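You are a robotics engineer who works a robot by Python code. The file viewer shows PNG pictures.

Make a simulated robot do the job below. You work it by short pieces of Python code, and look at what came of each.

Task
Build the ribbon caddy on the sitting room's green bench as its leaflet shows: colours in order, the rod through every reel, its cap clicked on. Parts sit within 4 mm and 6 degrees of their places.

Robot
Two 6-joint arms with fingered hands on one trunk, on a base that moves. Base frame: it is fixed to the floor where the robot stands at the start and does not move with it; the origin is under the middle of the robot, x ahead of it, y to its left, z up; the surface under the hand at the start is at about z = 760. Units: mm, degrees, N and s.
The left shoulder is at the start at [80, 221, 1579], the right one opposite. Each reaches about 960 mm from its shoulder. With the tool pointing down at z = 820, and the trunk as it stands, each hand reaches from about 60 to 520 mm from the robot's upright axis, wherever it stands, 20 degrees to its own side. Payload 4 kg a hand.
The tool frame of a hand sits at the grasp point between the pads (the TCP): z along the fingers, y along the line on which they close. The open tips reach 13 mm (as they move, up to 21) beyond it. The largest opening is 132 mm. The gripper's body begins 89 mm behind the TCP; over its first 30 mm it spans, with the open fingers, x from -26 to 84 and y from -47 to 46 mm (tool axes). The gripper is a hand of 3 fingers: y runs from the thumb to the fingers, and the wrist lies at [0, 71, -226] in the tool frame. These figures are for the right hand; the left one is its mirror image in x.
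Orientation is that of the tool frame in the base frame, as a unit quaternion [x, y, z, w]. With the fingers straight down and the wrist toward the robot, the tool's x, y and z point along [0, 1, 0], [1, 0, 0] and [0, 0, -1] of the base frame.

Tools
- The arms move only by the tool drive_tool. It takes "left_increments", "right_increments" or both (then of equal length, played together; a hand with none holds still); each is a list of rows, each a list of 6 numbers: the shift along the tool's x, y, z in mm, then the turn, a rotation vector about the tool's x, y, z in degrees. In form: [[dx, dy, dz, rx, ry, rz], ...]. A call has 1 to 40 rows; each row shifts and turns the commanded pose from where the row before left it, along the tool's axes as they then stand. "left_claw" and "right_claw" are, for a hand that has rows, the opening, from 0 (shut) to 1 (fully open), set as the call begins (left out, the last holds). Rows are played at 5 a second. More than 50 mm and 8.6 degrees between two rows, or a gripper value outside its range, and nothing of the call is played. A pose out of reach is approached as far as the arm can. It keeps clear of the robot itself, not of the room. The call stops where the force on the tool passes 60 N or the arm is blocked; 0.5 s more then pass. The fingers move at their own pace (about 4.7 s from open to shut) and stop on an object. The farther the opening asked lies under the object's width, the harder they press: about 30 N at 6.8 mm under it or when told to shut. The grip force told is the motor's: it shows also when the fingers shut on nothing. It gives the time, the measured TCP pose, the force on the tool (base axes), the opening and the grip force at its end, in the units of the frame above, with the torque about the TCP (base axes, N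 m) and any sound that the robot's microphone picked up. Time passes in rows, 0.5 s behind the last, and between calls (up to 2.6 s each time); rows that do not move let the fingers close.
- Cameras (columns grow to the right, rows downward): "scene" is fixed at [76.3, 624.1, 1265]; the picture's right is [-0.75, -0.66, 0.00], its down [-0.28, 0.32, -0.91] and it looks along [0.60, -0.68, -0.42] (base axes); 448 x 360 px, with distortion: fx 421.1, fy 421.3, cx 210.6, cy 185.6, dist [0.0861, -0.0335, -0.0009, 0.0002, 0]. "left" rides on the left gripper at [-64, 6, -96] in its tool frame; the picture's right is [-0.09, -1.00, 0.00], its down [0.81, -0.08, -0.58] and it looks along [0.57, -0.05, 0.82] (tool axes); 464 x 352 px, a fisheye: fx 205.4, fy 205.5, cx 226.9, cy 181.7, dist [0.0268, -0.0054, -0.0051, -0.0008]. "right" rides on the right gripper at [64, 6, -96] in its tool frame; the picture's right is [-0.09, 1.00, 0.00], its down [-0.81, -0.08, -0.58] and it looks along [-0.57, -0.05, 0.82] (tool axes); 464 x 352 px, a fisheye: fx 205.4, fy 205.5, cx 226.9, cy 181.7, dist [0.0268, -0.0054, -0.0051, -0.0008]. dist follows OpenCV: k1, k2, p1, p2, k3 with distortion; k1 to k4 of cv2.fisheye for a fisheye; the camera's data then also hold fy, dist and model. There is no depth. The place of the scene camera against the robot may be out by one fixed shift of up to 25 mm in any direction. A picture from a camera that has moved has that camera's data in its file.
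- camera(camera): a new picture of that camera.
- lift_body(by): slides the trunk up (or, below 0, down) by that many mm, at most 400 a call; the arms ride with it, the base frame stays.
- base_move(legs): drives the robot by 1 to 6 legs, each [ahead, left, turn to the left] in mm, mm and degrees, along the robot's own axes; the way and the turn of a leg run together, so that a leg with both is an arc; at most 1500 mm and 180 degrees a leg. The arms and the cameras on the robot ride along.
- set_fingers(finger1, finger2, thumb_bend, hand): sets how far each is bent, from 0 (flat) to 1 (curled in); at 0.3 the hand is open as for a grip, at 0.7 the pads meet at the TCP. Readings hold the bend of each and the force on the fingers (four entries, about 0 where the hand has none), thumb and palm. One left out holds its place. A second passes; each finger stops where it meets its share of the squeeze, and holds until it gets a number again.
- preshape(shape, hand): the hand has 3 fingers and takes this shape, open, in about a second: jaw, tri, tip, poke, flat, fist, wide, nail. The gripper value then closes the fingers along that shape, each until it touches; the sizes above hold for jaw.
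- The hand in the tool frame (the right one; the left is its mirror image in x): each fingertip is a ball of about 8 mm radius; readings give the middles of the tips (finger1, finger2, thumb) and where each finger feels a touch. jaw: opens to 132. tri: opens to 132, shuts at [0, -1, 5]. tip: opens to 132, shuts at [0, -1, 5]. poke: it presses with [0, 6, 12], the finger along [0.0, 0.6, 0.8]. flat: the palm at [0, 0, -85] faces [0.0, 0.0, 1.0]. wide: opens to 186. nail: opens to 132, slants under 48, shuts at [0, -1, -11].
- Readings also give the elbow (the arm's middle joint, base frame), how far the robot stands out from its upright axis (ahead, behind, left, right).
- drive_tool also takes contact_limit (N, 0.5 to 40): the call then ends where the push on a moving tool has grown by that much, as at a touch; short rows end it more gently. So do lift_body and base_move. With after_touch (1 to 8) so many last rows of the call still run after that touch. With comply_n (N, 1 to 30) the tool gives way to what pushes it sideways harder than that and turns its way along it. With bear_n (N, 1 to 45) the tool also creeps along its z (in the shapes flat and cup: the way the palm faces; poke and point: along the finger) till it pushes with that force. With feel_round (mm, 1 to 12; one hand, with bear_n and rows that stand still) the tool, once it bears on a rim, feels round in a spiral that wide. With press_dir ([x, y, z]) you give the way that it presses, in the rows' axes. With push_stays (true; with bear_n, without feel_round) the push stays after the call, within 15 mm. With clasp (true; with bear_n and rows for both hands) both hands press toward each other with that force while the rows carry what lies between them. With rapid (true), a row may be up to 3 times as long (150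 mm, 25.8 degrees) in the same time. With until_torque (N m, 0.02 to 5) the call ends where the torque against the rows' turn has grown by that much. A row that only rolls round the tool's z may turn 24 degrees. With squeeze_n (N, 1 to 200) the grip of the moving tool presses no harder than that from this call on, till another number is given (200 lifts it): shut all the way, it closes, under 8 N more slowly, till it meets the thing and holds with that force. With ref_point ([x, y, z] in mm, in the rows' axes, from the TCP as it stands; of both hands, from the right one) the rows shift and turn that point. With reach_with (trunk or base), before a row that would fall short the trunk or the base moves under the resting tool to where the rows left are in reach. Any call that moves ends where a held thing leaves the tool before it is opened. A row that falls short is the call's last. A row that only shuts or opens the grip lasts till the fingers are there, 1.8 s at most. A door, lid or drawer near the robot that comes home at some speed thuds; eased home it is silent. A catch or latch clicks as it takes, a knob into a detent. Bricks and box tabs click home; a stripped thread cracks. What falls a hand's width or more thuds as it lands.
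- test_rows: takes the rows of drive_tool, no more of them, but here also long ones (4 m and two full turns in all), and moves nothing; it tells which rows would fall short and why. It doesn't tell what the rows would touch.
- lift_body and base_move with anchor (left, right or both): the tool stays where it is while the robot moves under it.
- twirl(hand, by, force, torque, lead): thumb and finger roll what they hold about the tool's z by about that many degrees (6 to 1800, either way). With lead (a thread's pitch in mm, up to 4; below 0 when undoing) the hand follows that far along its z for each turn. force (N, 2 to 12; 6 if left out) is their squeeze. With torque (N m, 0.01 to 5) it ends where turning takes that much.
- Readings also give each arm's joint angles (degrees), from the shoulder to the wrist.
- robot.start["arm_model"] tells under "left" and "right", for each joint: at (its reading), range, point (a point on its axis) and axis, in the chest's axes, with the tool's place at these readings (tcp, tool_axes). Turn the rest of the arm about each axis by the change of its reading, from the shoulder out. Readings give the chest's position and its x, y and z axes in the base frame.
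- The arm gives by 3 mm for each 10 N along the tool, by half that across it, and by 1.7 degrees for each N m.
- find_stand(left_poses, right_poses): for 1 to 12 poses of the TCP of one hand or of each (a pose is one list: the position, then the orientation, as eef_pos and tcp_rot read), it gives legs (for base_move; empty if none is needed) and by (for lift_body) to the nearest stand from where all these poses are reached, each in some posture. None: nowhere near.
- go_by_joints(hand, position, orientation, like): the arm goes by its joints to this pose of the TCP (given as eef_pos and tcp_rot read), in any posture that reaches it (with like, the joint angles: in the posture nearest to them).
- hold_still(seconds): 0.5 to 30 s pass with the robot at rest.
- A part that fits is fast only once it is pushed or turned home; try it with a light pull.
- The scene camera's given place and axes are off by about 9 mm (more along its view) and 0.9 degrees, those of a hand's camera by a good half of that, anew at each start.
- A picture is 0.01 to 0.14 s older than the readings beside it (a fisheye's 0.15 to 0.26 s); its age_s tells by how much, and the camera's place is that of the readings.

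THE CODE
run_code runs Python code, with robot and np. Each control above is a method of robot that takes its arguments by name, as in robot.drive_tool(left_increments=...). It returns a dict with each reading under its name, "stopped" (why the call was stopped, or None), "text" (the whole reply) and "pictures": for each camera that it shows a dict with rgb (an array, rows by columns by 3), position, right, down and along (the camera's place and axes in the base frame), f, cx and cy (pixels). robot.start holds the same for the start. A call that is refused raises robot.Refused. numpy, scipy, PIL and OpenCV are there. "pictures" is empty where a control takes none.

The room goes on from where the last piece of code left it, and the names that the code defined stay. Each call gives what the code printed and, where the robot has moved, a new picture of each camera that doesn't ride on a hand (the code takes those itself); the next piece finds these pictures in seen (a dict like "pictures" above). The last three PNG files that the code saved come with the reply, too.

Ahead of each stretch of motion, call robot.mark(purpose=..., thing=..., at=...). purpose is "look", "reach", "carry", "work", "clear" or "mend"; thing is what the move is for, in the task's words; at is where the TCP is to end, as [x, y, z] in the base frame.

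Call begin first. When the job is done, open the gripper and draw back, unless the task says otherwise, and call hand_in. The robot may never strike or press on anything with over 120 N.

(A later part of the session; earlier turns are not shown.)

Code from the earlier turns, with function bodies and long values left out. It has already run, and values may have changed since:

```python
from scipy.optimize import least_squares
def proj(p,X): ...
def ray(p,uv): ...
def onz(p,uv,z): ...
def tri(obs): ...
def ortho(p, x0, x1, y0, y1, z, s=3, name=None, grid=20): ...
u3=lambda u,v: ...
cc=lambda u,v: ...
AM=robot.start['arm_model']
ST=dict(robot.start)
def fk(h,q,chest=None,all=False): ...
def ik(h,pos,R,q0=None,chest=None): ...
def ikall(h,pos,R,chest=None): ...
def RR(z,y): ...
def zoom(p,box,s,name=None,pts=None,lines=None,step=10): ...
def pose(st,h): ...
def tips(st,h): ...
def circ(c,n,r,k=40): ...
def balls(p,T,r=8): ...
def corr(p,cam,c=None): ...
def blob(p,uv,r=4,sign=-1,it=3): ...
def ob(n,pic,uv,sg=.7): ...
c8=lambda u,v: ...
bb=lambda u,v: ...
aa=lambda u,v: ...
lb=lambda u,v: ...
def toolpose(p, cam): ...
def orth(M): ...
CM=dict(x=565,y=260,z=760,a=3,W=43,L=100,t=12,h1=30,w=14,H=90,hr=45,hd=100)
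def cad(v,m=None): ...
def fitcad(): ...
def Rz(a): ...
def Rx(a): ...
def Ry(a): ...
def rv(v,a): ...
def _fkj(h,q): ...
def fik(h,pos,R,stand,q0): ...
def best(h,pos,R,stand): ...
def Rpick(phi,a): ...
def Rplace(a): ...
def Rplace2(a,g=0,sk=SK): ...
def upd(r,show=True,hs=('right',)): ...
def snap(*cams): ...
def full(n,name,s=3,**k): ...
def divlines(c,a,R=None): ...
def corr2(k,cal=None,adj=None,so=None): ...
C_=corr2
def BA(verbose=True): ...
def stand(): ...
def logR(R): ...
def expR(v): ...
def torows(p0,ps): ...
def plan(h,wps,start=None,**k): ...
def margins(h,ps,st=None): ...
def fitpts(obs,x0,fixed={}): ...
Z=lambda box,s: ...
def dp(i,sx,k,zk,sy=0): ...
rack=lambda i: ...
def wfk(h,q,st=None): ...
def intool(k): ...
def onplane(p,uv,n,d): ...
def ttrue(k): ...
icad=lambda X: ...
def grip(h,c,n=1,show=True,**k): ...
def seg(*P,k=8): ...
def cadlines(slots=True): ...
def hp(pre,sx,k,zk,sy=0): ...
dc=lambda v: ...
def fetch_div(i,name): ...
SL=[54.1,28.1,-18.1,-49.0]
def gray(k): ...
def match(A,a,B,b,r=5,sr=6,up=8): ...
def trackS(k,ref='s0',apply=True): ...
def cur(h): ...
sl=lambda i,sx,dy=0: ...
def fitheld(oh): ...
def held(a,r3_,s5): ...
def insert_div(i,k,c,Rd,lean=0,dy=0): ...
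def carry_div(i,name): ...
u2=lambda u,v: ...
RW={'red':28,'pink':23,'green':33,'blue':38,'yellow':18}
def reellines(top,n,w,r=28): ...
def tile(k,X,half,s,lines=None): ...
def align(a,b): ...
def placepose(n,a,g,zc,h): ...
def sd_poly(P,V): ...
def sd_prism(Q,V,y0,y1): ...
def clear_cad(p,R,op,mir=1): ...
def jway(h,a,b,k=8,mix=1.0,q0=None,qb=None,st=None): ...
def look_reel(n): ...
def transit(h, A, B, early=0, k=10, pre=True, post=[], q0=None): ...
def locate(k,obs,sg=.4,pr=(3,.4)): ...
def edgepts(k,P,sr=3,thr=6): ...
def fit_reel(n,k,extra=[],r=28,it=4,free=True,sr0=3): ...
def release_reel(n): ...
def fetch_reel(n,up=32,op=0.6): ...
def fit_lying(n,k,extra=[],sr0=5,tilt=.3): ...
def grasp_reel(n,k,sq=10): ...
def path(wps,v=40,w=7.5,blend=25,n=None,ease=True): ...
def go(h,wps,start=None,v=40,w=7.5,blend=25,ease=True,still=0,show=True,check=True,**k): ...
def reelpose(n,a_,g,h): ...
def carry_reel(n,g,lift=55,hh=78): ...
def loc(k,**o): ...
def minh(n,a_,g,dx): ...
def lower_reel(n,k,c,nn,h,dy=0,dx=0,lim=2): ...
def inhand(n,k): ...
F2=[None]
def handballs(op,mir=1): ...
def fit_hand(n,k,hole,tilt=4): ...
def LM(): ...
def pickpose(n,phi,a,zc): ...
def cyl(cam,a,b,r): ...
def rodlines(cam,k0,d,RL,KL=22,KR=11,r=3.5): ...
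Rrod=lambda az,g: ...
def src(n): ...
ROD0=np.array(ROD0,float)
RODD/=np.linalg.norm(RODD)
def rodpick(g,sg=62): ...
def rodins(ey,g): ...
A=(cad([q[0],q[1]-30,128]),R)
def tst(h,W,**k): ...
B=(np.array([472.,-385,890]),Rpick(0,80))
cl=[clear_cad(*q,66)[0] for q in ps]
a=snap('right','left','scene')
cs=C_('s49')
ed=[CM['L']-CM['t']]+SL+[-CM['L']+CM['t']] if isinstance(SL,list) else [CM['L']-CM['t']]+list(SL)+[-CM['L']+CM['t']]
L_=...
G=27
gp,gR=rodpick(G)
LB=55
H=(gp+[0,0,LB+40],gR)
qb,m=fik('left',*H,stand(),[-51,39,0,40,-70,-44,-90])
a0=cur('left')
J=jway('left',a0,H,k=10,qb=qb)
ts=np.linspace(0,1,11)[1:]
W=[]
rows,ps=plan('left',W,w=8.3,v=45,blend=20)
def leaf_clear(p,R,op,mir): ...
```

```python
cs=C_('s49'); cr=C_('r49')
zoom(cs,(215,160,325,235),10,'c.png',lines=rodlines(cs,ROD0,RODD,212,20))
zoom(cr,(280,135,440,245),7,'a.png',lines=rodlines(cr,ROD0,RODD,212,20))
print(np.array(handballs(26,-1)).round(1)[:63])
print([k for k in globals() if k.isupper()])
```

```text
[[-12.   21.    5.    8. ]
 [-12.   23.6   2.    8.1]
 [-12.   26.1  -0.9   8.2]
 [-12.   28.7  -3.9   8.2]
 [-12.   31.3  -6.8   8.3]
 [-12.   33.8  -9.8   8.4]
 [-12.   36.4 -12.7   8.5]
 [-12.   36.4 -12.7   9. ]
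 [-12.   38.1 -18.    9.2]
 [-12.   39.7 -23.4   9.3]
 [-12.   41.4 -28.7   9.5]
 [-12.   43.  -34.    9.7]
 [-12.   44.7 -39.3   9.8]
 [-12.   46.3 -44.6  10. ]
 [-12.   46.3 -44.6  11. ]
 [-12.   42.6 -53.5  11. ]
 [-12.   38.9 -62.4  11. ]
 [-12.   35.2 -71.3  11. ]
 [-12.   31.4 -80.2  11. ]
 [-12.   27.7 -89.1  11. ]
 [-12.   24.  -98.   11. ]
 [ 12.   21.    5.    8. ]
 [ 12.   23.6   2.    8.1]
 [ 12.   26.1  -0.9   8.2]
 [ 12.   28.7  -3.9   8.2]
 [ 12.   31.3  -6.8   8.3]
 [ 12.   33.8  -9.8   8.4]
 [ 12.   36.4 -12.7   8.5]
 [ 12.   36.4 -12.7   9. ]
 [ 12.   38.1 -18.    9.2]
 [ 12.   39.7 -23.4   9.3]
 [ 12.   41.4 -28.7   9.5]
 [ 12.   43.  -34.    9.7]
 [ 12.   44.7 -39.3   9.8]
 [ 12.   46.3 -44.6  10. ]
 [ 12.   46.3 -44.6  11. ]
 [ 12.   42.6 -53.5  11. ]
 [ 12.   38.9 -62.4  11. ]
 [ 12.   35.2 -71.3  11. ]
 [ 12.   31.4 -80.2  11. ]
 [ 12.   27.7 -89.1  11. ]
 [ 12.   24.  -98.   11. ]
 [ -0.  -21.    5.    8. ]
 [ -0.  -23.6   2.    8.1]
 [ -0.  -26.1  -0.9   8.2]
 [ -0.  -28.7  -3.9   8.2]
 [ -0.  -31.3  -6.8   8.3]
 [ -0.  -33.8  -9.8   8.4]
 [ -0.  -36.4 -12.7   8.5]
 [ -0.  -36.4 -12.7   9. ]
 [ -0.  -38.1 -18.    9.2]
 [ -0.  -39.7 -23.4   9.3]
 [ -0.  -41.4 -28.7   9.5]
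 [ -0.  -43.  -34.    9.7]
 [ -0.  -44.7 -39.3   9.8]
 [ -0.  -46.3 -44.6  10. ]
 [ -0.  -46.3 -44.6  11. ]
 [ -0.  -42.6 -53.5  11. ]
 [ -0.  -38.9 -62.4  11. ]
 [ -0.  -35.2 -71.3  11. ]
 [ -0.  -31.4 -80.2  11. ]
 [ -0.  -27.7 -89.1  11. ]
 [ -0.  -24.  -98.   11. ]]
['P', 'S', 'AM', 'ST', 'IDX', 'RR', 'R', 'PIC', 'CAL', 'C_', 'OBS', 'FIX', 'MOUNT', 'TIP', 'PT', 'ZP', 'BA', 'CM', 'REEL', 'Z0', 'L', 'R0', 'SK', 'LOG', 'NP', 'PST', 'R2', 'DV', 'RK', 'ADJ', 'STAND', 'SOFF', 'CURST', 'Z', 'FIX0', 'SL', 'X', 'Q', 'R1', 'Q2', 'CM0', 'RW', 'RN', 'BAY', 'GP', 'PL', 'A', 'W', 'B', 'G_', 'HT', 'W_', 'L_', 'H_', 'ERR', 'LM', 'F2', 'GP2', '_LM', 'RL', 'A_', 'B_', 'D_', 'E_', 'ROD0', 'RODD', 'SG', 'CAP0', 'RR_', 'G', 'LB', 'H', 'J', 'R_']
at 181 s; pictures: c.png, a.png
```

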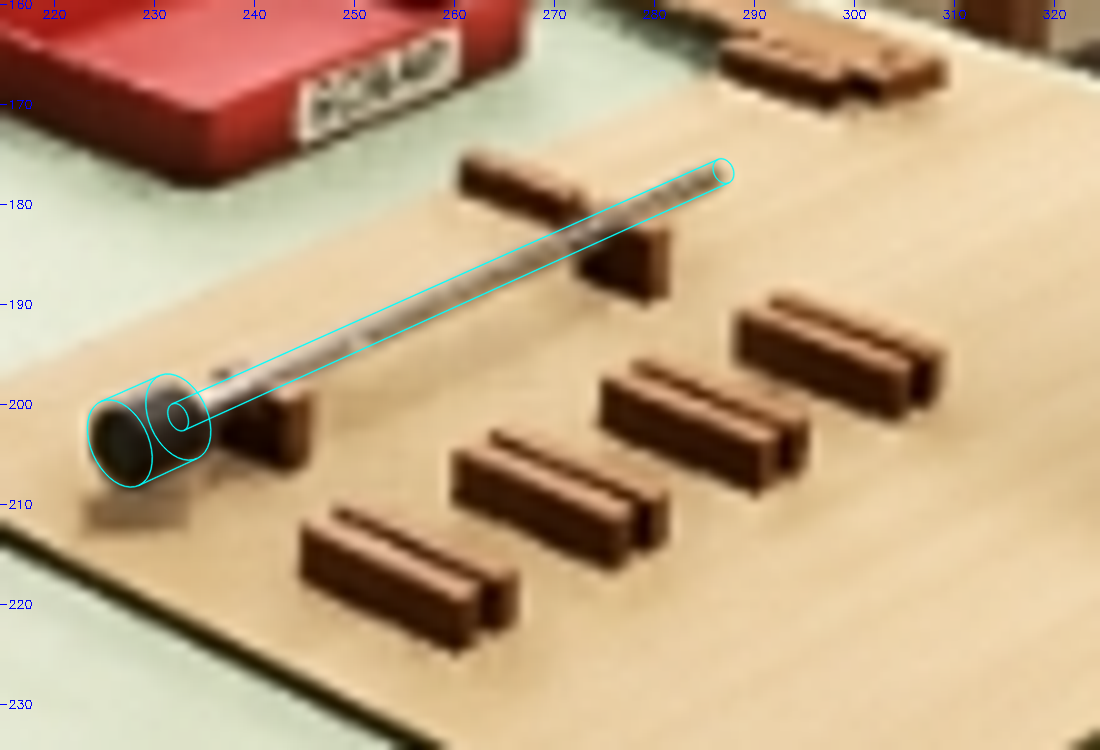

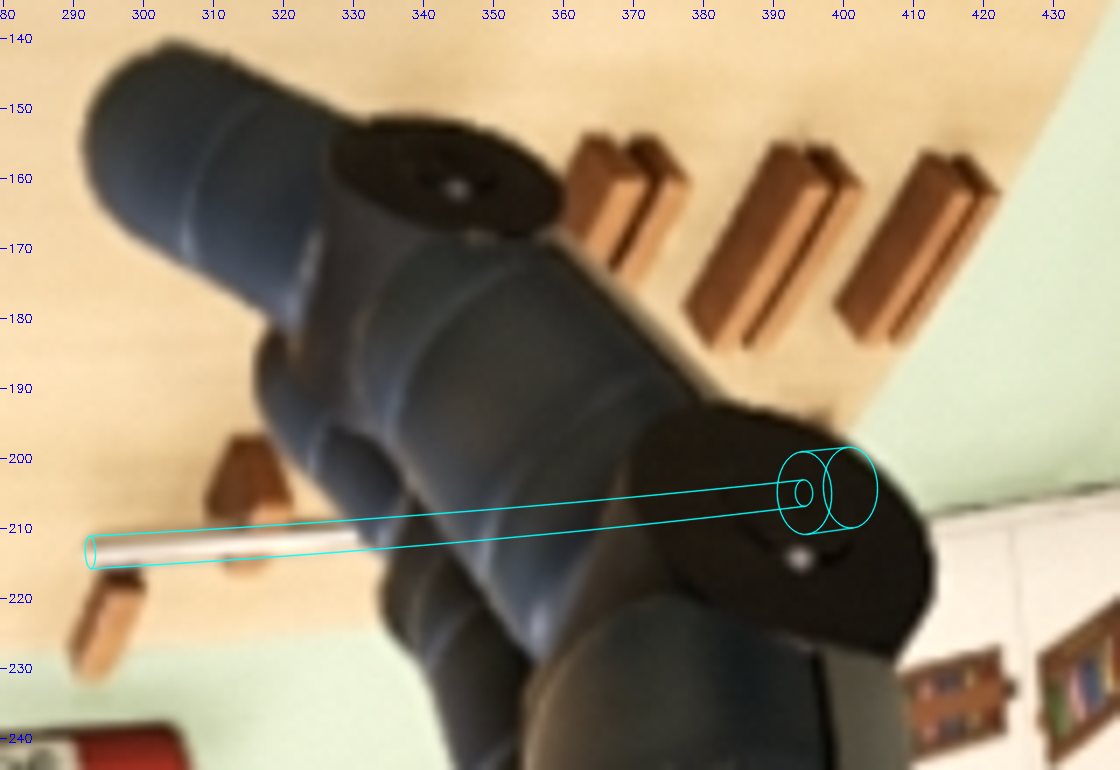

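```python
for uv in [(260,204.8),(277.3,211),(265,202.7),(281.3,208.8),(274.6,197.5),(291.7,203),(279.5,195.5)]: print(uv,onz(cs,uv,783).round(1))
for uv in [(277.3,216.5),(260,210.3)]: print(uv,onz(cs,uv,768).round(1))
for g in (20,24,27):
  for op in (26,20):
    gp,gR=rodpick(g); Bs=np.array(handballs(op,-1)); P_=Bs[:,:3]@gR.T+gp
    dz=P_[:,2]-783; dx=P_[:,0]-620
    print(g,op,'board',(P_[:,2]-Bs[:,3]).min()-768,'rack',(np.hypot(np.maximum(dx,0),np.maximum(dz,0))-Bs[:,3]).min())
```

```text
(260, 204.8) [ 609.9 -129.   783. ]
(277.3, 211) [ 561.6 -130.8  783. ]
(265, 202.7) [ 607.3 -146.   783. ]
(281.3, 208.8) [ 560.6 -146.1  783. ]
(274.6, 197.5) [ 605.9 -184.7  783. ]
(291.7, 203) [ 558.4 -187.6  783. ]
(279.5, 195.5) [ 603. -202.  783.]
(277.3, 216.5) [ 561.1 -131.8  768. ]
(260, 210.3) [ 609.4 -129.4  768. ]
20 26 board 4.9477306797680285 rack -0.7282692856388326
20 20 board 5.973791109745093 rack 0.6891146943305291
24 26 board 3.6017577665869567 rack -3.1851130722975887
24 20 board 4.821967695814351 rack -1.8175653017816646
27 26 board 2.6206962433753915 rack -4.861152336324471
27 20 board 3.9826677425940034 rack -3.7946044509385937
at 181 s; pictures: none, as the robot has not moved
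```

```python
G=18; LB=60
gp,gR=rodpick(G); Bs=np.array(handballs(24,-1)); P_=Bs[:,:3]@gR.T+gp
print('board',(P_[:,2]-Bs[:,3]).min()-768,'rack',(np.hypot(np.maximum(P_[:,0]-611,0),np.maximum(P_[:,2]-783,0))-Bs[:,3]).min())
st=list(stand()); st[3]-=LB; print(fik('left',gp,gR,st,[-51,39,0,40,-70,-44,-90]))
H=(gp+[0,0,LB+28],gR)
qb,m=fik('left',*H,stand(),[-51,39,0,40,-70,-44,-90]); print(qb,m)
a0=cur('left'); Jw=jway('left',a0,H,k=10,qb=qb); W=[]
for (p,R),t in zip(Jw,ts):
    s=np.sin(np.pi*t**0.6); W.append((p+[-62*s,0,38*s],Ry(-4*s)@R))
rows,ps=plan('left',W,w=8.3,v=45,blend=20); t,mm=tst('left',W,w=8.3,v=45,blend=20); print(len(rows),t,mm)
print([clear_cad(pp,R_,110,-1)[0] for pp,R_ in ps])
assert min(mm[0])>3
robot.mark(purpose='reach',thing='rod',at=gp.tolist())
go('left',W,w=8.3,v=45,blend=20,left_claw=0.18,show=False); print(ST['stopped'],cur('left')[0]-H[0],ST['left_joint angles'],ST['left_grip_width'],ST['chest position'])
a=snap('right','left','scene'); print(a)
cl=C_(a[1]); full(a[1],'b.png',2,lines=rodlines(cl,ROD0,RODD,212,20)); full(a[0],'a.png',2)
```

```text
board 5.944131854353486 rack 4.769500446043724
(array([ -49.02,   37.6 ,    0.  ,   39.47,  -56.9 ,  -44.64, -105.16]), 24.472637924018336)
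[ -49.01   35.39    0.     48.23  -51.84  -48.46 -112.5 ] 33.23101944665868
29 every row is in reach ([9, 7, 5, 5, 7, 8, 10, 12, 14, 16, 19, 21, 23, 25, 27, 30, 32, 35, 38, 41, 45, 48, 52, 49, 42, 36, 34, 34, 33], array([ -49.,   35.,    0.,   48.,  -52.,  -48., -112.]))
[100.3, 106.3, 114.2, 105.2, 88.5, 73.2, 62.1, 55.5, 55.8, 59.8, 63.0, 67.9, 71.2, 76.5, 83.1, 87.3, 96.2, 104.2, 112.5, 122.0, 115.7, 109.3, 103.5, 98.1, 93.0, 89.5, 88.4, 88.0, 87.9]
move err [ 2.49  1.08 -2.88] cum [ 2.49  1.08 -2.88] 
None [ 2.49  1.08 -2.88] [-49.0, 34.9, 0.0, 49.4, -51.6, -49.1, -112.9] 23.3 [62.5, 76.2, 1430.6]
pics ['r50', 'l50', 's50']
['r50', 'l50', 's50']
at 188 s; pictures: scene, b.png, a.png
```

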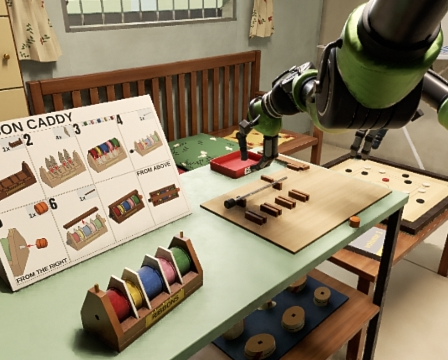

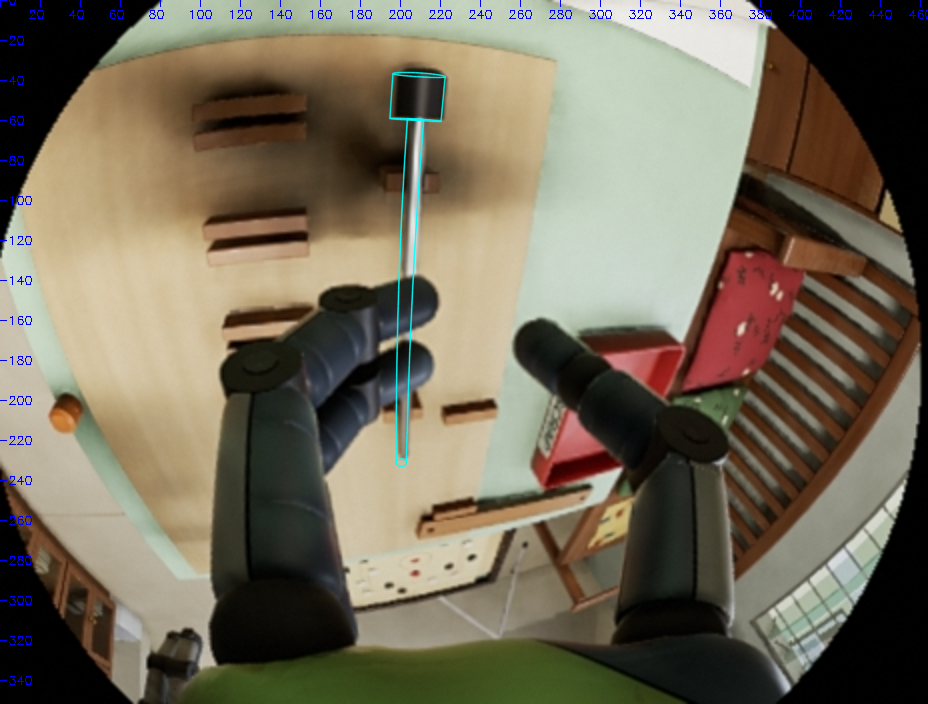

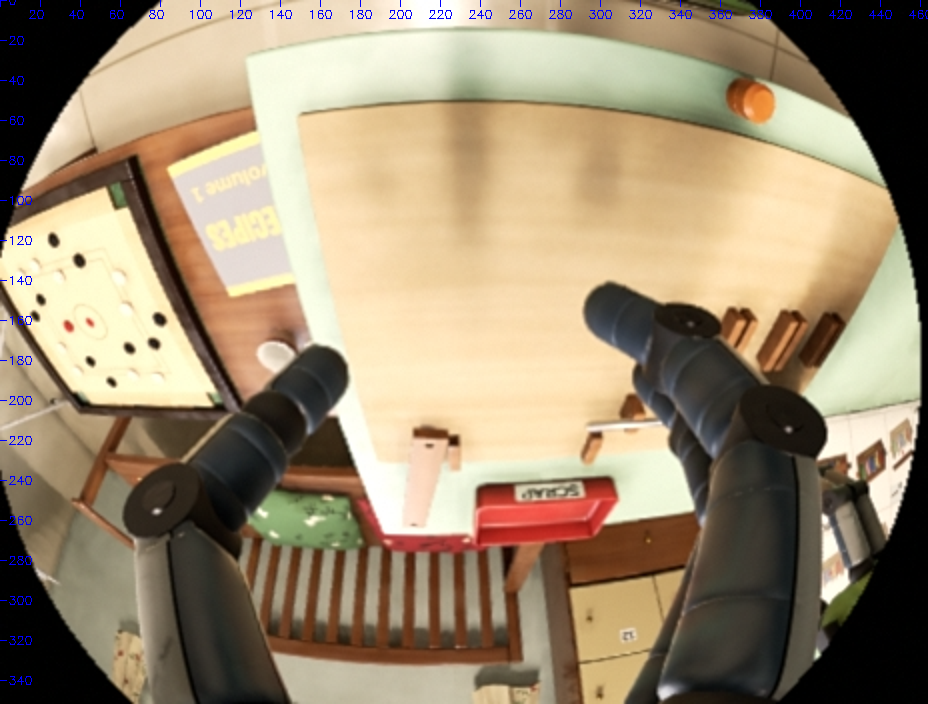

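```python
ST50=dict(ST)
r=upd(robot.lift_body(by=-60),False,hs=('left','right')); print(r['stopped'],cur('left')[0]-gp,cur('right')[0],ST['chest position'])
a=snap('right','left','scene'); print(a)
cl=C_(a[1]); cs=C_(a[2]); cr=C_(a[0]); T=tips(ST,'left'); print(ST['left_fingertips'])
zoom(cl,(130,0,330,290),4,'b.png',lines=rodlines(cl,ROD0,RODD,212,20)+balls(cl,T))
zoom(cs,(215,160,305,225),10,'c.png',lines=rodlines(cs,ROD0,RODD,212,20)+balls(cs,T))
full(a[0],'a.png',2)
```

```text
None [ 1.73  0.93 25.53] [ 473.16 -386.16  829.03] [62.2, 78.2, 1370.6]
pics ['r51', 'l51', 's51']
['r51', 'l51', 's51']
[[-12.3, 19.8, 4.8], [11.1, 20.3, 4.5], [0.6, -20.7, 3.9]]
at 189 s; pictures: scene, b.png, c.png, a.png
```

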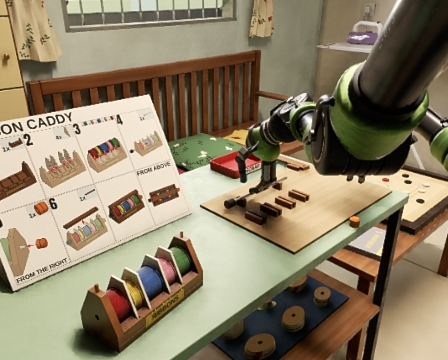

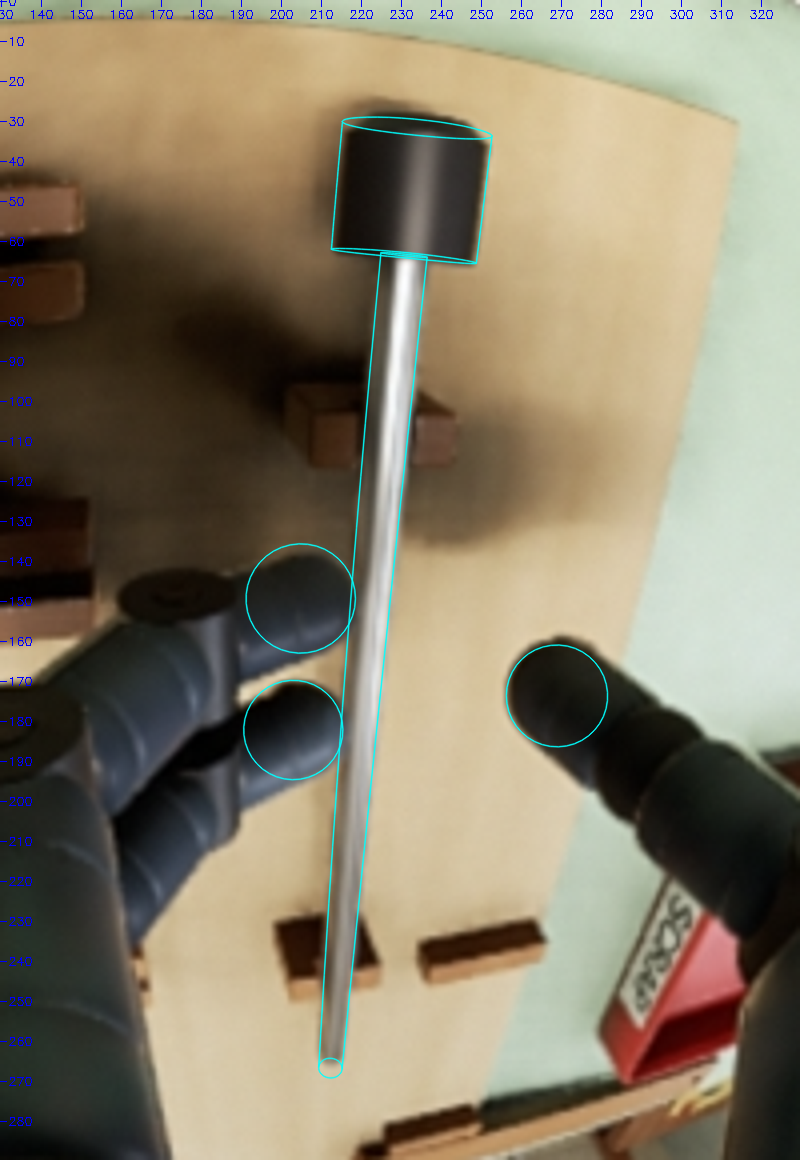

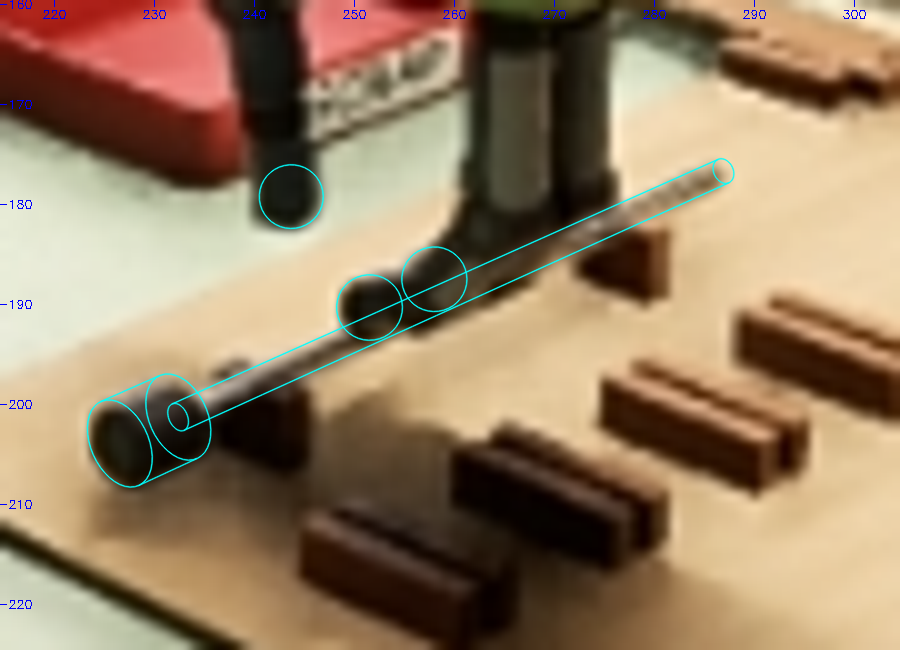

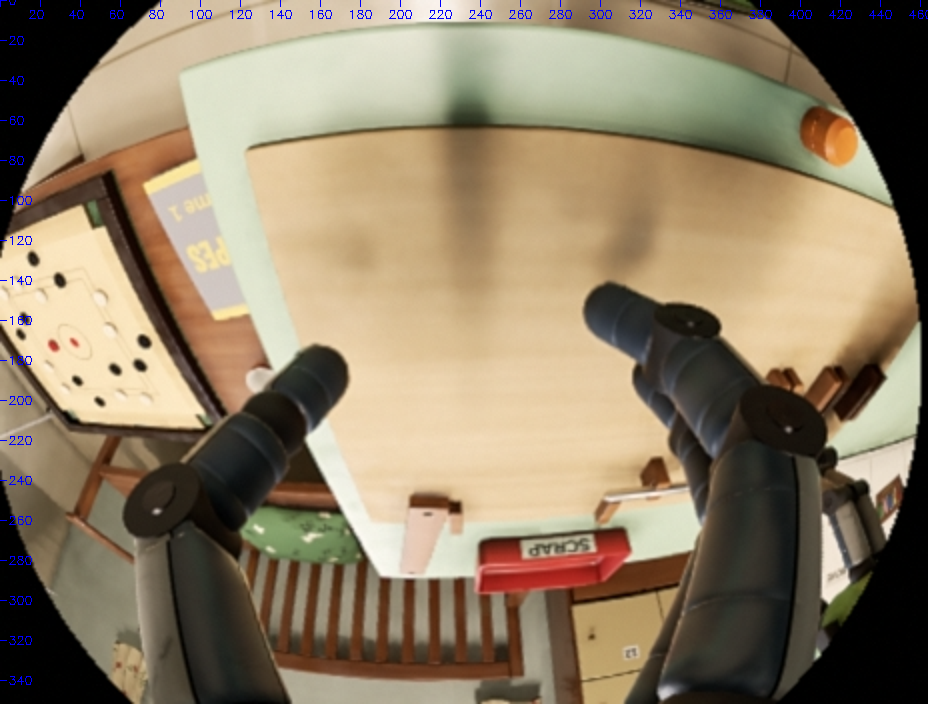

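```python
go('left',[(gp,gR)],v=8,contact_limit=2.5,show=False); print(ST['stopped'],cur('left')[0]-gp,ST['left_wrist_force'])
a=snap('left','scene'); print(a)
cl=C_(a[0]); cs=C_(a[1]); T=tips(ST,'left')
zoom(cl,(130,0,330,310),4,'b.png',lines=rodlines(cl,ROD0,RODD,212,20)+balls(cl,T))
zoom(cs,(215,160,305,225),10,'c.png',lines=rodlines(cs,ROD0,RODD,212,20)+balls(cs,T))
```

```text
move err [ 0.56 -0.06 -0.32] cum [ 3.05  1.02 -3.2 ] 
None [ 0.56 -0.06 -0.32] [-0.3, 0.9, -1.7]
pics ['l52', 's52']
['l52', 's52']
at 191 s; pictures: scene, b.png, c.png
```

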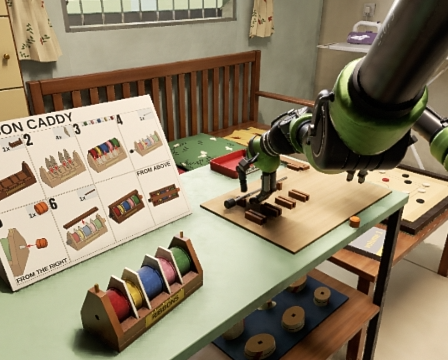

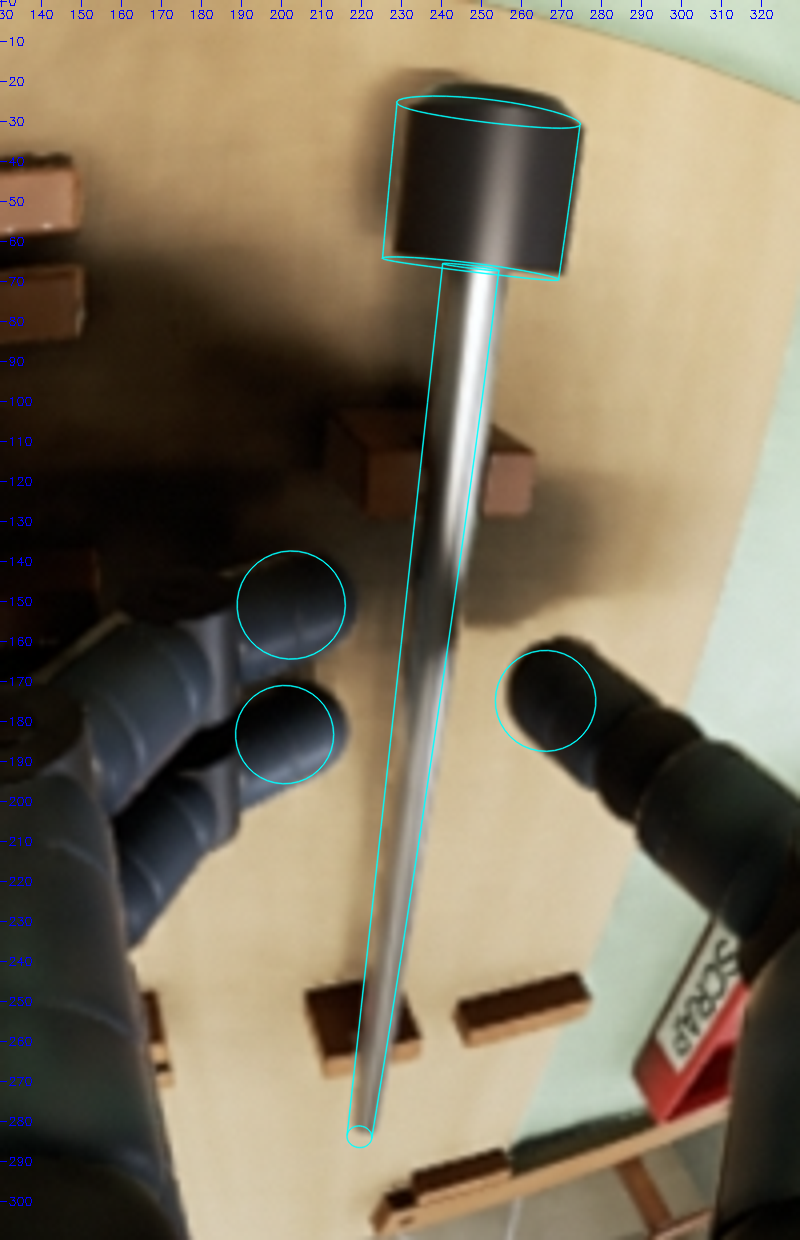

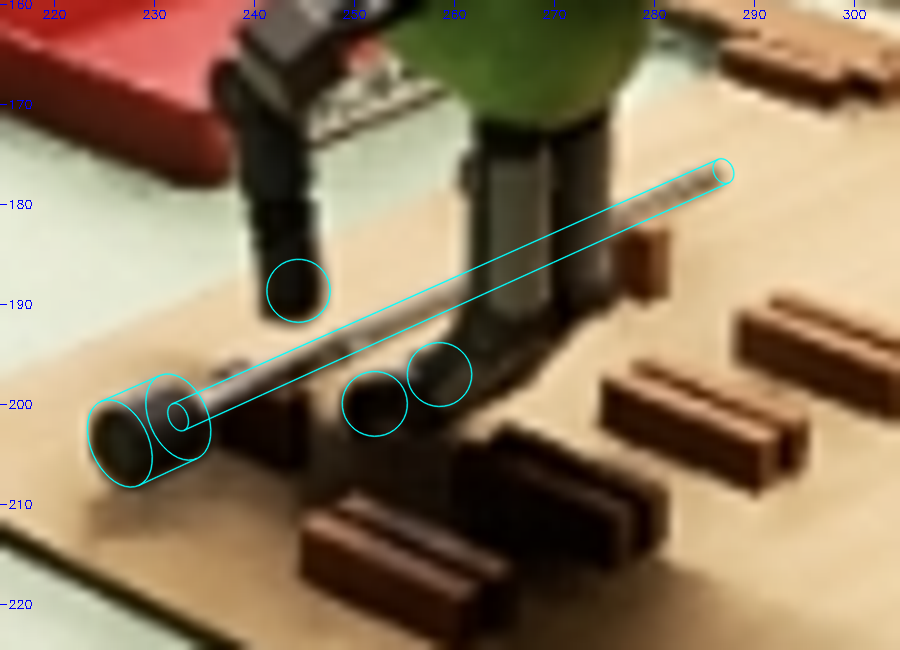

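```python
grip('left',0.0,n=1,squeeze_n=20)
a=snap('left','scene'); print(a)
cl=C_(a[0]); cs=C_(a[1]); T=tips(ST,'left')
zoom(cl,(130,0,330,310),4,'b.png',lines=rodlines(cl,ROD0,RODD,212,20)+balls(cl,T))
zoom(cs,(215,160,305,225),10,'c.png',lines=rodlines(cs,ROD0,RODD,212,20)+balls(cs,T))
```

```text
clock: 192.9
left_eef_pos: [657.5, -152.9, 791.9]
left_tcp_rot: [-0.667, 0.728, -0.116, 0.105]
left_wrist_force: [-0.5, 0.4, -0.4]
left_mean force: [-0.2, 0.01, 0.3]
left_ft_torque: [0.0, -0.05, 0.02]
left_grip_width: 4.3
left_grasp_force: 19.9
left_bend: [0.69, 0.69, 0.69]
left_finger forces: [10.0, 9.9, 0.0, 0.0, 19.5, 0.1]
left_fingertips: [[-12.4, 9.0, 4.9], [12.4, 9.2, 4.3], [-0.1, -10.1, 3.2]]
left_touch: [[-11.9, 3.8, 3.3], [11.1, 3.3, 4.6], [0.3, -4.1, 4.1]]
left_joint angles: [-49.1, 36.0, 0.0, 42.8, -55.8, -45.3, -106.8]
left joints allow a turn about the tool's z of: [30.0, -30.0]
robot x, y, heading: [62.0, 77.3, 0.0]
chest position: [62.4, 78.2, 1370.5]
pics ['l53', 's53']
['l53', 's53']
at 193 s; pictures: scene, b.png, c.png
```

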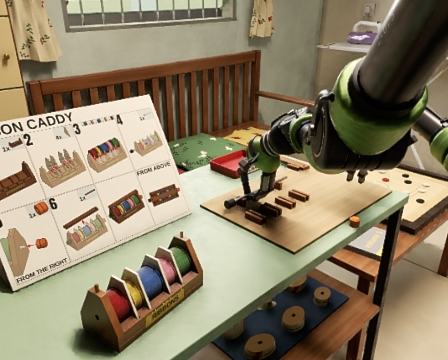

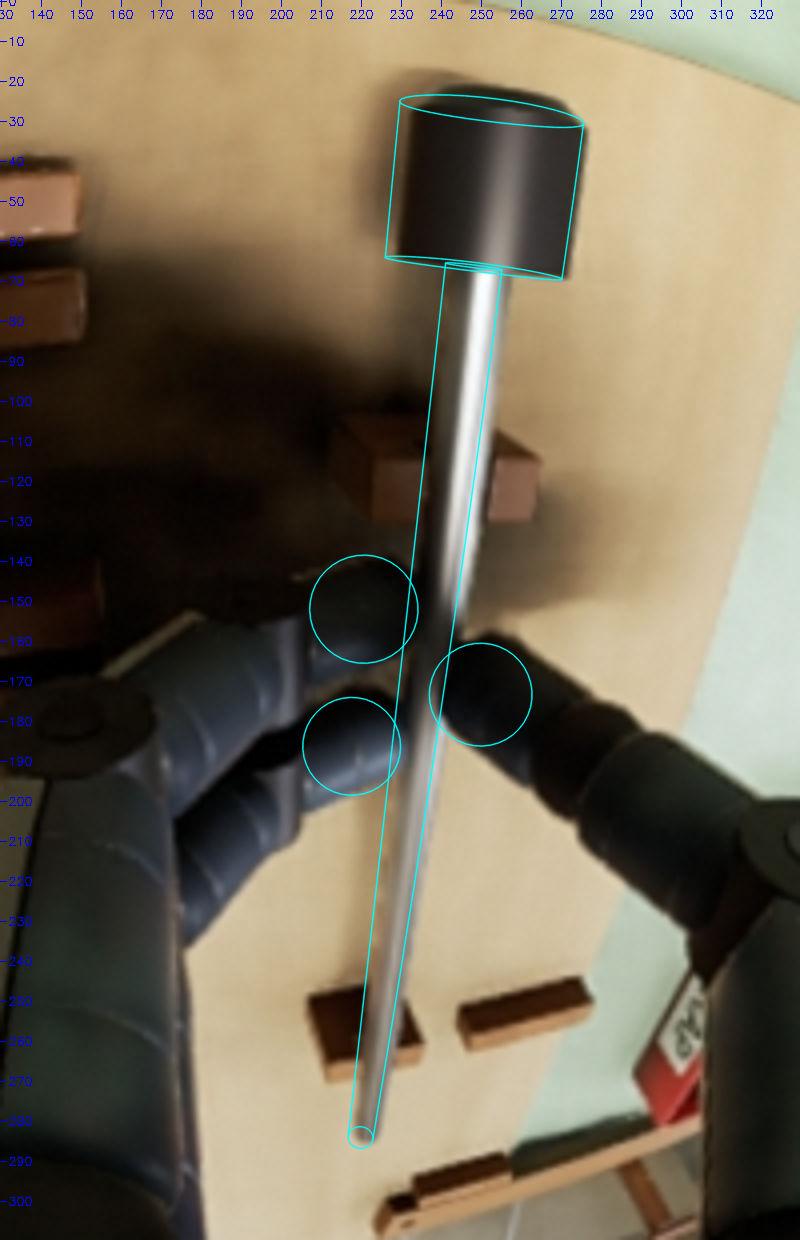

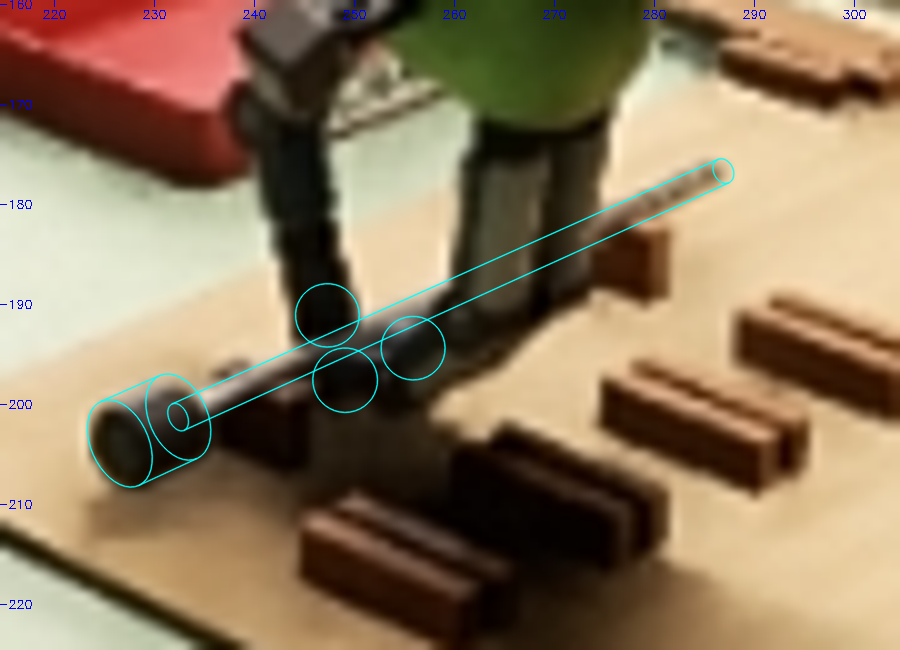

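```python
print(np.array(AM['left']['range']))
st=stand()
def rodpts(p,R): return p+np.array([[x,0,4] for x in np.linspace(-84,152,20)])@R.T
def rodclear(p,R):
    q=np.array([icad(X) for X in rodpts(p,R)]); d=np.abs(q-[0,0,50])-[44,100,50]
    return round(np.linalg.norm(np.maximum(d,0),axis=1).min()-4), round(q[:,2].min())
for g in (28,32,36,40):
    q=np.array([-10,30,0,60,-114,40,-74]); s=''
    for ey in (262,190,121,110):
        q,m=fik('left',*rodins(ey,g),st,q); s+=f'{q.round()} {m:.0f} '
    Bs=np.array(handballs(24,-1)); pp,R_=rodins(121,g); P_=Bs[:,:3]@R_.T+pp
    print(g,s,'bench',round((P_[:,2]-Bs[:,3]).min()-761))
GI=34
p0,R0_=cur('left'); q0=np.array(ST['left_joint angles'])
A=(p0+[-6,20,70],R0_); qa,m=fik('left',*A,st,q0); print(qa,m)
E=rodins(270,GI); 
for dz in (20,60,90):
    Bp=(E[0]+[0,0,dz],E[1]); qb,m=fik('left',*Bp,st,[-10,30,0,60,-114,40,-74]); print('dz',dz,qb,m)
    for t in np.linspace(0,1,9):
        pp,R_=wfk('left',qa+(qb-qa)*t,st); print(' ',t,pp.round(),R_[:,0].round(2),R_[:,2].round(2),clear_cad(pp,R_,7,-1)[0],rodclear(pp,R_))
```

```text
[[-107.  107.]
 [ -66.  124.]
 [   0.    0.]
 [   2.  147.]
 [-164.  164.]
 [-115.  115.]
 [-172.  172.]]
28 [  42.  -10.    0.  102. -126.   44.  -60.] 38 [  30.  -15.    0.  108. -135.   35.  -49.] 29 [  16.  -19.    0.  110. -154.   26.  -28.] 10 [  14.  -19.    0.  110. -159.   25.  -23.] 5  bench 26
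32 [  43.  -11.    0.  102. -118.   43.  -68.] 45 [  31.  -17.    0.  107. -126.   32.  -59.] 38 [  17.  -20.    0.  109. -145.   21.  -37.] 19 [  14.  -21.    0.  110. -151.   20.  -31.] 13  bench 25
36 [  44.  -12.    0.  100. -110.   42.  -76.] 47 [  32.  -18.    0.  105. -114.   30.  -70.] 42 [  17.  -22.    0.  108. -130.   17.  -52.] 34 [  15.  -22.    0.  108. -136.   15.  -46.] 28  bench 24
40 [  46.  -13.    0.   99. -101.   42.  -84.] 48 [  33.  -19.    0.  104. -102.   29.  -82.] 43 [  18.  -23.    0.  106. -107.   14.  -75.] 41 [  15.  -23.    0.  107. -110.   11.  -71.] 40  bench 23
[ -47.93   30.09    0.     64.26  -44.84  -54.68 -123.62] 48.382086728517976
dz 20 [  44.98  -10.82    0.    103.82 -116.87   44.57  -68.1 ] 43.17604340357576
  0.0 [ 652. -133.  862.] [-0.09 -1.    0.  ] [ 0.31 -0.03 -0.95] 85.1 (217, 97)
  0.125 [745. -29. 876.] [ 0.01 -1.    0.07] [ 0.5  -0.06 -0.86] 96.8 (168, 106)
  0.25 [799.  85. 894.] [ 0.05 -0.99  0.1 ] [ 0.65 -0.05 -0.75] 113.0 (179, 122)
  0.375 [817. 195. 909.] [ 0.06 -0.99  0.1 ] [ 0.75 -0.02 -0.66] 97.5 (207, 137)
  0.5 [804. 296. 914.] [ 0.06 -1.    0.06] [ 0.8   0.01 -0.6 ] 94.5 (203, 146)
  0.625 [766. 381. 908.] [ 0.05 -1.    0.01] [ 0.81  0.03 -0.59] 74.9 (168, 144)
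  0.75 [707. 450. 889.] [ 0.04 -1.   -0.03] [ 0.77  0.05 -0.64] 92.2 (108, 122)
  0.875 [632. 501. 861.] [ 0.04 -1.   -0.03] [ 0.69  0.05 -0.72] 79.6 (35, 92)
  1.0 [542. 532. 829.] [ 0.07 -1.   -0.  ] [ 0.56  0.04 -0.83] 49.4 (14, 65)
dz 60 [  44.96  -10.8     0.    110.47 -122.44   47.86  -60.07] 36.52927560797448
  0.0 [ 652. -133.  862.] [-0.09 -1.    0.  ] [ 0.31 -0.03 -0.95] 85.1 (217, 97)
  0.125 [748. -31. 886.] [ 0.01 -1.    0.09] [ 0.52 -0.07 -0.85] 105.6 (173, 114)
  0.25 [805.  80. 913.] [ 0.04 -0.99  0.13] [ 0.69 -0.07 -0.72] 130.7 (188, 138)
  0.375 [823. 189. 937.] [ 0.04 -0.99  0.13] [ 0.79 -0.05 -0.61] 112.2 (220, 163)
  0.5 [810. 287. 949.] [ 0.02 -1.    0.09] [ 0.84 -0.03 -0.54] 114.5 (218, 179)
  0.625 [771. 372. 947.] [ 0.01 -1.    0.03] [ 0.84 -0.01 -0.54] 99.7 (182, 182)
  0.75 [712. 441. 930.] [ 0.   -1.   -0.02] [ 0.8   0.01 -0.6 ] 115.9 (122, 164)
  0.875 [635. 496. 902.] [ 0.02 -1.   -0.03] [ 0.71  0.04 -0.71] 118.9 (46, 133)
  1.0 [542. 532. 869.] [ 0.07 -1.    0.  ] [ 0.56  0.04 -0.83] 89.4 (15, 105)
dz 90 [  44.94  -10.31    0.    115.05 -126.06   50.7   -54.53] 31.949724656295828
  0.0 [ 652. -133.  862.] [-0.09 -1.    0.  ] [ 0.31 -0.03 -0.95] 85.1 (217, 97)
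  0.125 [751. -34. 893.] [ 0.01 -0.99  0.1 ] [ 0.54 -0.08 -0.84] 112.4 (178, 120)
  0.25 [809.  76. 928.] [ 0.03 -0.99  0.15] [ 0.71 -0.09 -0.7 ] 144.5 (197, 152)
  0.375 [827. 184. 959.] [ 0.02 -0.99  0.15] [ 0.81 -0.07 -0.58] 123.9 (232, 183)
  0.5 [813. 280. 976.] [-0.01 -0.99  0.1 ] [ 0.86 -0.06 -0.5 ] 130.1 (232, 205)
  0.625 [774. 364. 976.] [-0.03 -1.    0.03] [ 0.86 -0.04 -0.5 ] 118.9 (196, 211)
  0.75 [715. 434. 960.] [-0.03 -1.   -0.02] [ 0.82 -0.01 -0.57] 133.5 (138, 194)
  0.875 [637. 492. 932.] [-0.   -1.   -0.03] [ 0.72  0.02 -0.69] 128.3 (69, 163)
  1.0 [542. 532. 899.] [ 0.07 -1.    0.  ] [ 0.56  0.04 -0.83] 119.4 (35, 135)
at 193 s; pictures: none, as the robot has not moved
```

```python
def ik5(P,d,j5,q0,st):
    def f(x):
        q=np.array([x[0],x[1],0,x[2],j5,x[3],x[4]]); p,R=wfk('left',q,st); return np.r_[p-P,300*(R[:,0]-d)]
    s=least_squares(f,np.array(q0,float)[[0,1,3,5,6]]); x=s.x
    return np.array([x[0],x[1],0,x[2],j5,x[3],x[4]]),np.linalg.norm(s.fun)
def rodway(A,Bp,st,k=14,q0=None,pw=1.0,show=True,zm=900):
    qa,_=fik('left',*A,st,ST['left_joint angles'] if q0 is None else q0); qb,_=fik('left',*Bp,st,[30,0,0,90,-114,40,-74]); q=qa; W=[]
    for t in np.linspace(0,1,k+1)[1:]:
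        P=A[0]*(1-t)+Bp[0]*t; P[2]+= (zm-P[2])*min(1,np.sin(np.pi*t)*1.5) if zm>P[2] else 0
        d=A[1][:,0]*(1-t)+Bp[1][:,0]*t; d/=np.linalg.norm(d)
        q,e=ik5(P,d,qa[4]+(qb[4]-qa[4])*t**pw,q,st); pp,R_=wfk('left',q,st); W.append((pp,R_))
        if show: print(round(t,2),q.round(),round(e,1),pp.round(),'g',round(np.degrees(np.arctan2(R_[0,2],-R_[2,2]))),clear_cad(pp,R_,7,-1)[0],rodclear(pp,R_))
    return W[:-1]+[Bp]
GI=30; E=rodins(268,GI); Bp=(E[0]+[0,0,75],E[1])
W=[A]+rodway(A,Bp,st,pw=0.7)+[E]
print(tst('left',W,w=8.3,v=45,blend=20))
print(tst('left',W+[rodins(121,GI)],w=8.3,v=45,blend=20))
```

```text
0.07 [ -48.   18.    0.   79.  -58.  -50. -117.] 0.0 [645. -85. 876.] g 31 96.8 (169, 111)
0.14 [ -47.    9.    0.   89.  -67.  -47. -112.] 0.0 [637. -38. 888.] g 39 107.9 (123, 124)
0.21 [ -45.    2.    0.   96.  -74.  -43. -107.] 0.0 [629.  10. 898.] g 45 115.7 (80, 134)
0.29 [ -41.   -4.    0.  100.  -81.  -39. -101.] 0.0 [621.  57. 900.] g 49 90.7 (42, 136)
0.36 [-37. -10.   0. 104. -87. -35. -95.] 0.0 [613. 104. 900.] g 52 46.9 (33, 137)
0.43 [-30. -15.   0. 108. -93. -29. -89.] 0.0 [605. 152. 900.] g 54 14.5 (33, 137)
0.5 [-23. -19.   0. 110. -98. -23. -83.] 0.0 [597. 199. 900.] g 54 17.6 (33, 137)
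0.57 [ -13.  -23.    0.  113. -103.  -14.  -77.] 0.0 [589. 246. 900.] g 54 26.9 (33, 137)
0.64 [  -2.  -24.    0.  115. -108.   -4.  -72.] 0.0 [582. 294. 900.] g 52 27.3 (33, 137)
0.71 [   9.  -25.    0.  117. -113.    8.  -67.] 0.0 [574. 341. 900.] g 50 17.2 (33, 137)
0.79 [  20.  -23.    0.  118. -118.   20.  -62.] 0.0 [566. 388. 899.] g 46 22.4 (31, 135)
0.86 [  30.  -20.    0.  118. -122.   32.  -58.] 0.0 [558. 436. 893.] g 41 59.2 (26, 129)
0.93 [  38.  -15.    0.  116. -127.   42.  -54.] 0.0 [550. 483. 888.] g 36 104.7 (20, 124)
1.0 [  43.   -9.    0.  114. -131.   52.  -51.] 0.0 [542. 530. 884.] g 30 105.0 (21, 120)
("left hand would fall short: row 15, 16, 17, 18, 19 (row 15: the arm would meet the robot's body; short by 16.0 mm and 1.0 degrees; another posture of the arm reaches the last pose; with reach_with the robot looks for a place from which the rows are in reach)", ([32, 43, 50, 54, 59, 54, 49, 45, 41, 39, 36, 34, 31, -98, 29, 29, 30, 32, 36, 40, 41, 42, 42], array([  43.,  -10.,    0.,  102., -122.,   44.,  -65.])))
("left hand would fall short: row 15, 16, 17, 18, 22, 23, 24 (row 15: the arm would meet the robot's body; short by 26.0 mm and 2.0 degrees; another posture of the arm reaches the last pose; with reach_with the robot looks for a place from which the rows are in reach)", ([32, 44, 50, 54, 59, 53, 48, 44, 41, 38, 36, 33, 31, -98, 29, 29, 30, 33, 37, 41, 37, 30, 20, 16, 14, 14], array([  17.,  -20.,    0.,  110., -150.,   24.,  -32.])))
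at 193 s; pictures: scene
```

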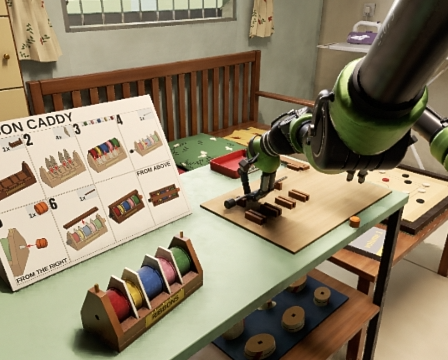

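```python
from scipy.interpolate import PchipInterpolator as PI_
body=lambda q:round(float(np.sin(np.radians(q[0]))*np.sin(np.radians(-q[1]))),3)
gof=lambda ey:float(np.interp(ey,[118,155,190,240],[30,24.5,20.5,20]))
q=np.array([40,0,0,90,-120,40,-60.])
for ey in (268,250,230,210,190,170,155,135,120):
    q,m=fik('left',*rodins(ey,gof(ey)),st,q); print(ey,gof(ey),q.round(),round(m),body(q))
E=rodins(266,20)
def rodway2(A,E,st,ctrl,j5s,k=18,show=True):
    qa,_=fik('left',*A,st,ST['left_joint angles']); qb,_=fik('left',*E,st,[30,0,0,90,-114,40,-74]); q=qa; W=[]
    Cp=np.array([A[0]]+ctrl+[E[0]]); s=np.r_[0,np.cumsum(np.linalg.norm(np.diff(Cp,axis=0),axis=1))]; s/=s[-1]; f=PI_(s,Cp); fj=PI_(s,[qa[4]]+j5s+[qb[4]])
    for t in np.linspace(0,1,k+1)[1:]:
        d=A[1][:,0]*(1-t)+E[1][:,0]*t; d/=np.linalg.norm(d)
        q,e=ik5(f(t),d,float(fj(t)),q,st); pp,R_=wfk('left',q,st); W.append((pp,R_))
        if show: print(round(t,2),q.round(),body(q),pp.round(),'g',round(np.degrees(np.arctan2(R_[0,2],-R_[2,2]))),clear_cad(pp,R_,7,-1)[0],rodclear(pp,R_))
    return W[:-1]+[E]
A=(p0+[-2,4,45],R0_)
W=[A]+rodway2(A,E,st,[[655,20,893],[655,190,910],[652,370,905],[612,490,870]],[-62,-86,-114,-130])
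print(tst('left',W,w=8.3,v=40,blend=20))
print(tst('left',W+[rodins(ey,gof(ey)) for ey in (190,155,120)],w=8.3,v=40,blend=20))
```

```text
268 20.0 [  40.   -6.    0.  103. -139.   50.  -49.] 25 0.068
250 20.0 [  38.   -8.    0.  104. -141.   49.  -46.] 23 0.081
230 20.1 [  35.   -9.    0.  106. -143.   47.  -44.] 21 0.091
210 20.3 [  32.  -11.    0.  107. -146.   45.  -40.] 18 0.098
190 20.5 [  28.  -12.    0.  108. -149.   43.  -37.] 15 0.1
170 22.785714285714285 [  25.  -14.    0.  109. -149.   38.  -35.] 15 0.106
155 24.5 [  23.  -16.    0.  110. -150.   34.  -34.] 14 0.106
135 27.472972972972972 [  19.  -18.    0.  110. -150.   29.  -33.] 14 0.102
120 29.7027027027027 [  16.  -20.    0.  110. -151.   24.  -31.] 13 0.094
0.06 [ -47.   25.    0.   68.  -51.  -51. -120.] 0.313 [ 656. -109.  854.] g 23 76.4 (194, 90)
0.11 [ -46.   18.    0.   79.  -54.  -50. -120.] 0.225 [655. -69. 870.] g 29 91.0 (156, 105)
0.17 [ -44.   12.    0.   87.  -57.  -47. -120.] 0.146 [655. -29. 882.] g 34 103.0 (119, 118)
0.22 [ -41.    7.    0.   93.  -61.  -43. -118.] 0.076 [655.  11. 892.] g 38 111.7 (86, 128)
0.28 [ -37.    2.    0.   98.  -66.  -38. -115.] 0.017 [655.  53. 898.] g 43 98.1 (61, 134)
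0.33 [ -33.   -3.    0.  101.  -71.  -33. -110.] -0.028 [655.  95. 904.] g 47 62.8 (56, 140)
0.39 [ -28.   -7.    0.  103.  -78.  -27. -104.] -0.056 [655. 137. 908.] g 51 37.6 (58, 144)
0.44 [-22. -10.   0. 105. -84. -21. -97.] -0.064 [655. 179. 910.] g 53 34.1 (59, 147)
0.5 [-15. -12.   0. 106. -91. -14. -90.] -0.053 [655. 221. 910.] g 54 41.5 (59, 147)
0.56 [ -7. -13.   0. 107. -98.  -7. -83.] -0.028 [654. 264. 909.] g 55 41.1 (59, 146)
0.61 [   1.  -14.    0.  108. -104.    0.  -76.] 0.004 [654. 307. 908.] g 54 41.4 (58, 145)
0.67 [   9.  -13.    0.  108. -111.    8.  -69.] 0.034 [653. 349. 906.] g 52 38.3 (59, 143)
0.72 [  16.  -11.    0.  108. -117.   16.  -63.] 0.054 [650. 390. 903.] g 49 39.5 (58, 140)
0.78 [  23.  -10.    0.  107. -122.   25.  -57.] 0.065 [640. 433. 894.] g 45 59.5 (47, 130)
0.83 [  29.   -7.    0.  107. -127.   34.  -53.] 0.064 [624. 472. 880.] g 39 89.6 (29, 116)
0.89 [  33.   -6.    0.  106. -132.   40.  -51.] 0.059 [605. 498. 863.] g 33 84.3 (9, 99)
0.94 [  37.   -6.    0.  104. -136.   46.  -49.] 0.059 [577. 517. 839.] g 27 61.0 (-4, 75)
1.0 [  40.   -6.    0.  103. -139.   50.  -49.] 0.069 [543. 528. 809.] g 20 31.8 (10, 45)
('every row is in reach', ([30, 40, 53, 52, 52, 53, 51, 47, 44, 43, 41, 40, 40, -98, 39, 39, 40, 37, 32, 28, 26, 25, 25, 25], array([  40.,   -6.,    0.,  103., -139.,   50.,  -49.])))
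('every row is in reach', ([30, 40, 52, 52, 52, 53, 51, 47, 45, 43, 41, 40, 40, -98, 39, 39, 39, 38, 33, 29, 26, 23, 18, 15, 14, 13, 13, 13], array([  16.,  -20.,    0.,  110., -151.,   24.,  -31.])))
at 193 s; pictures: scene
```

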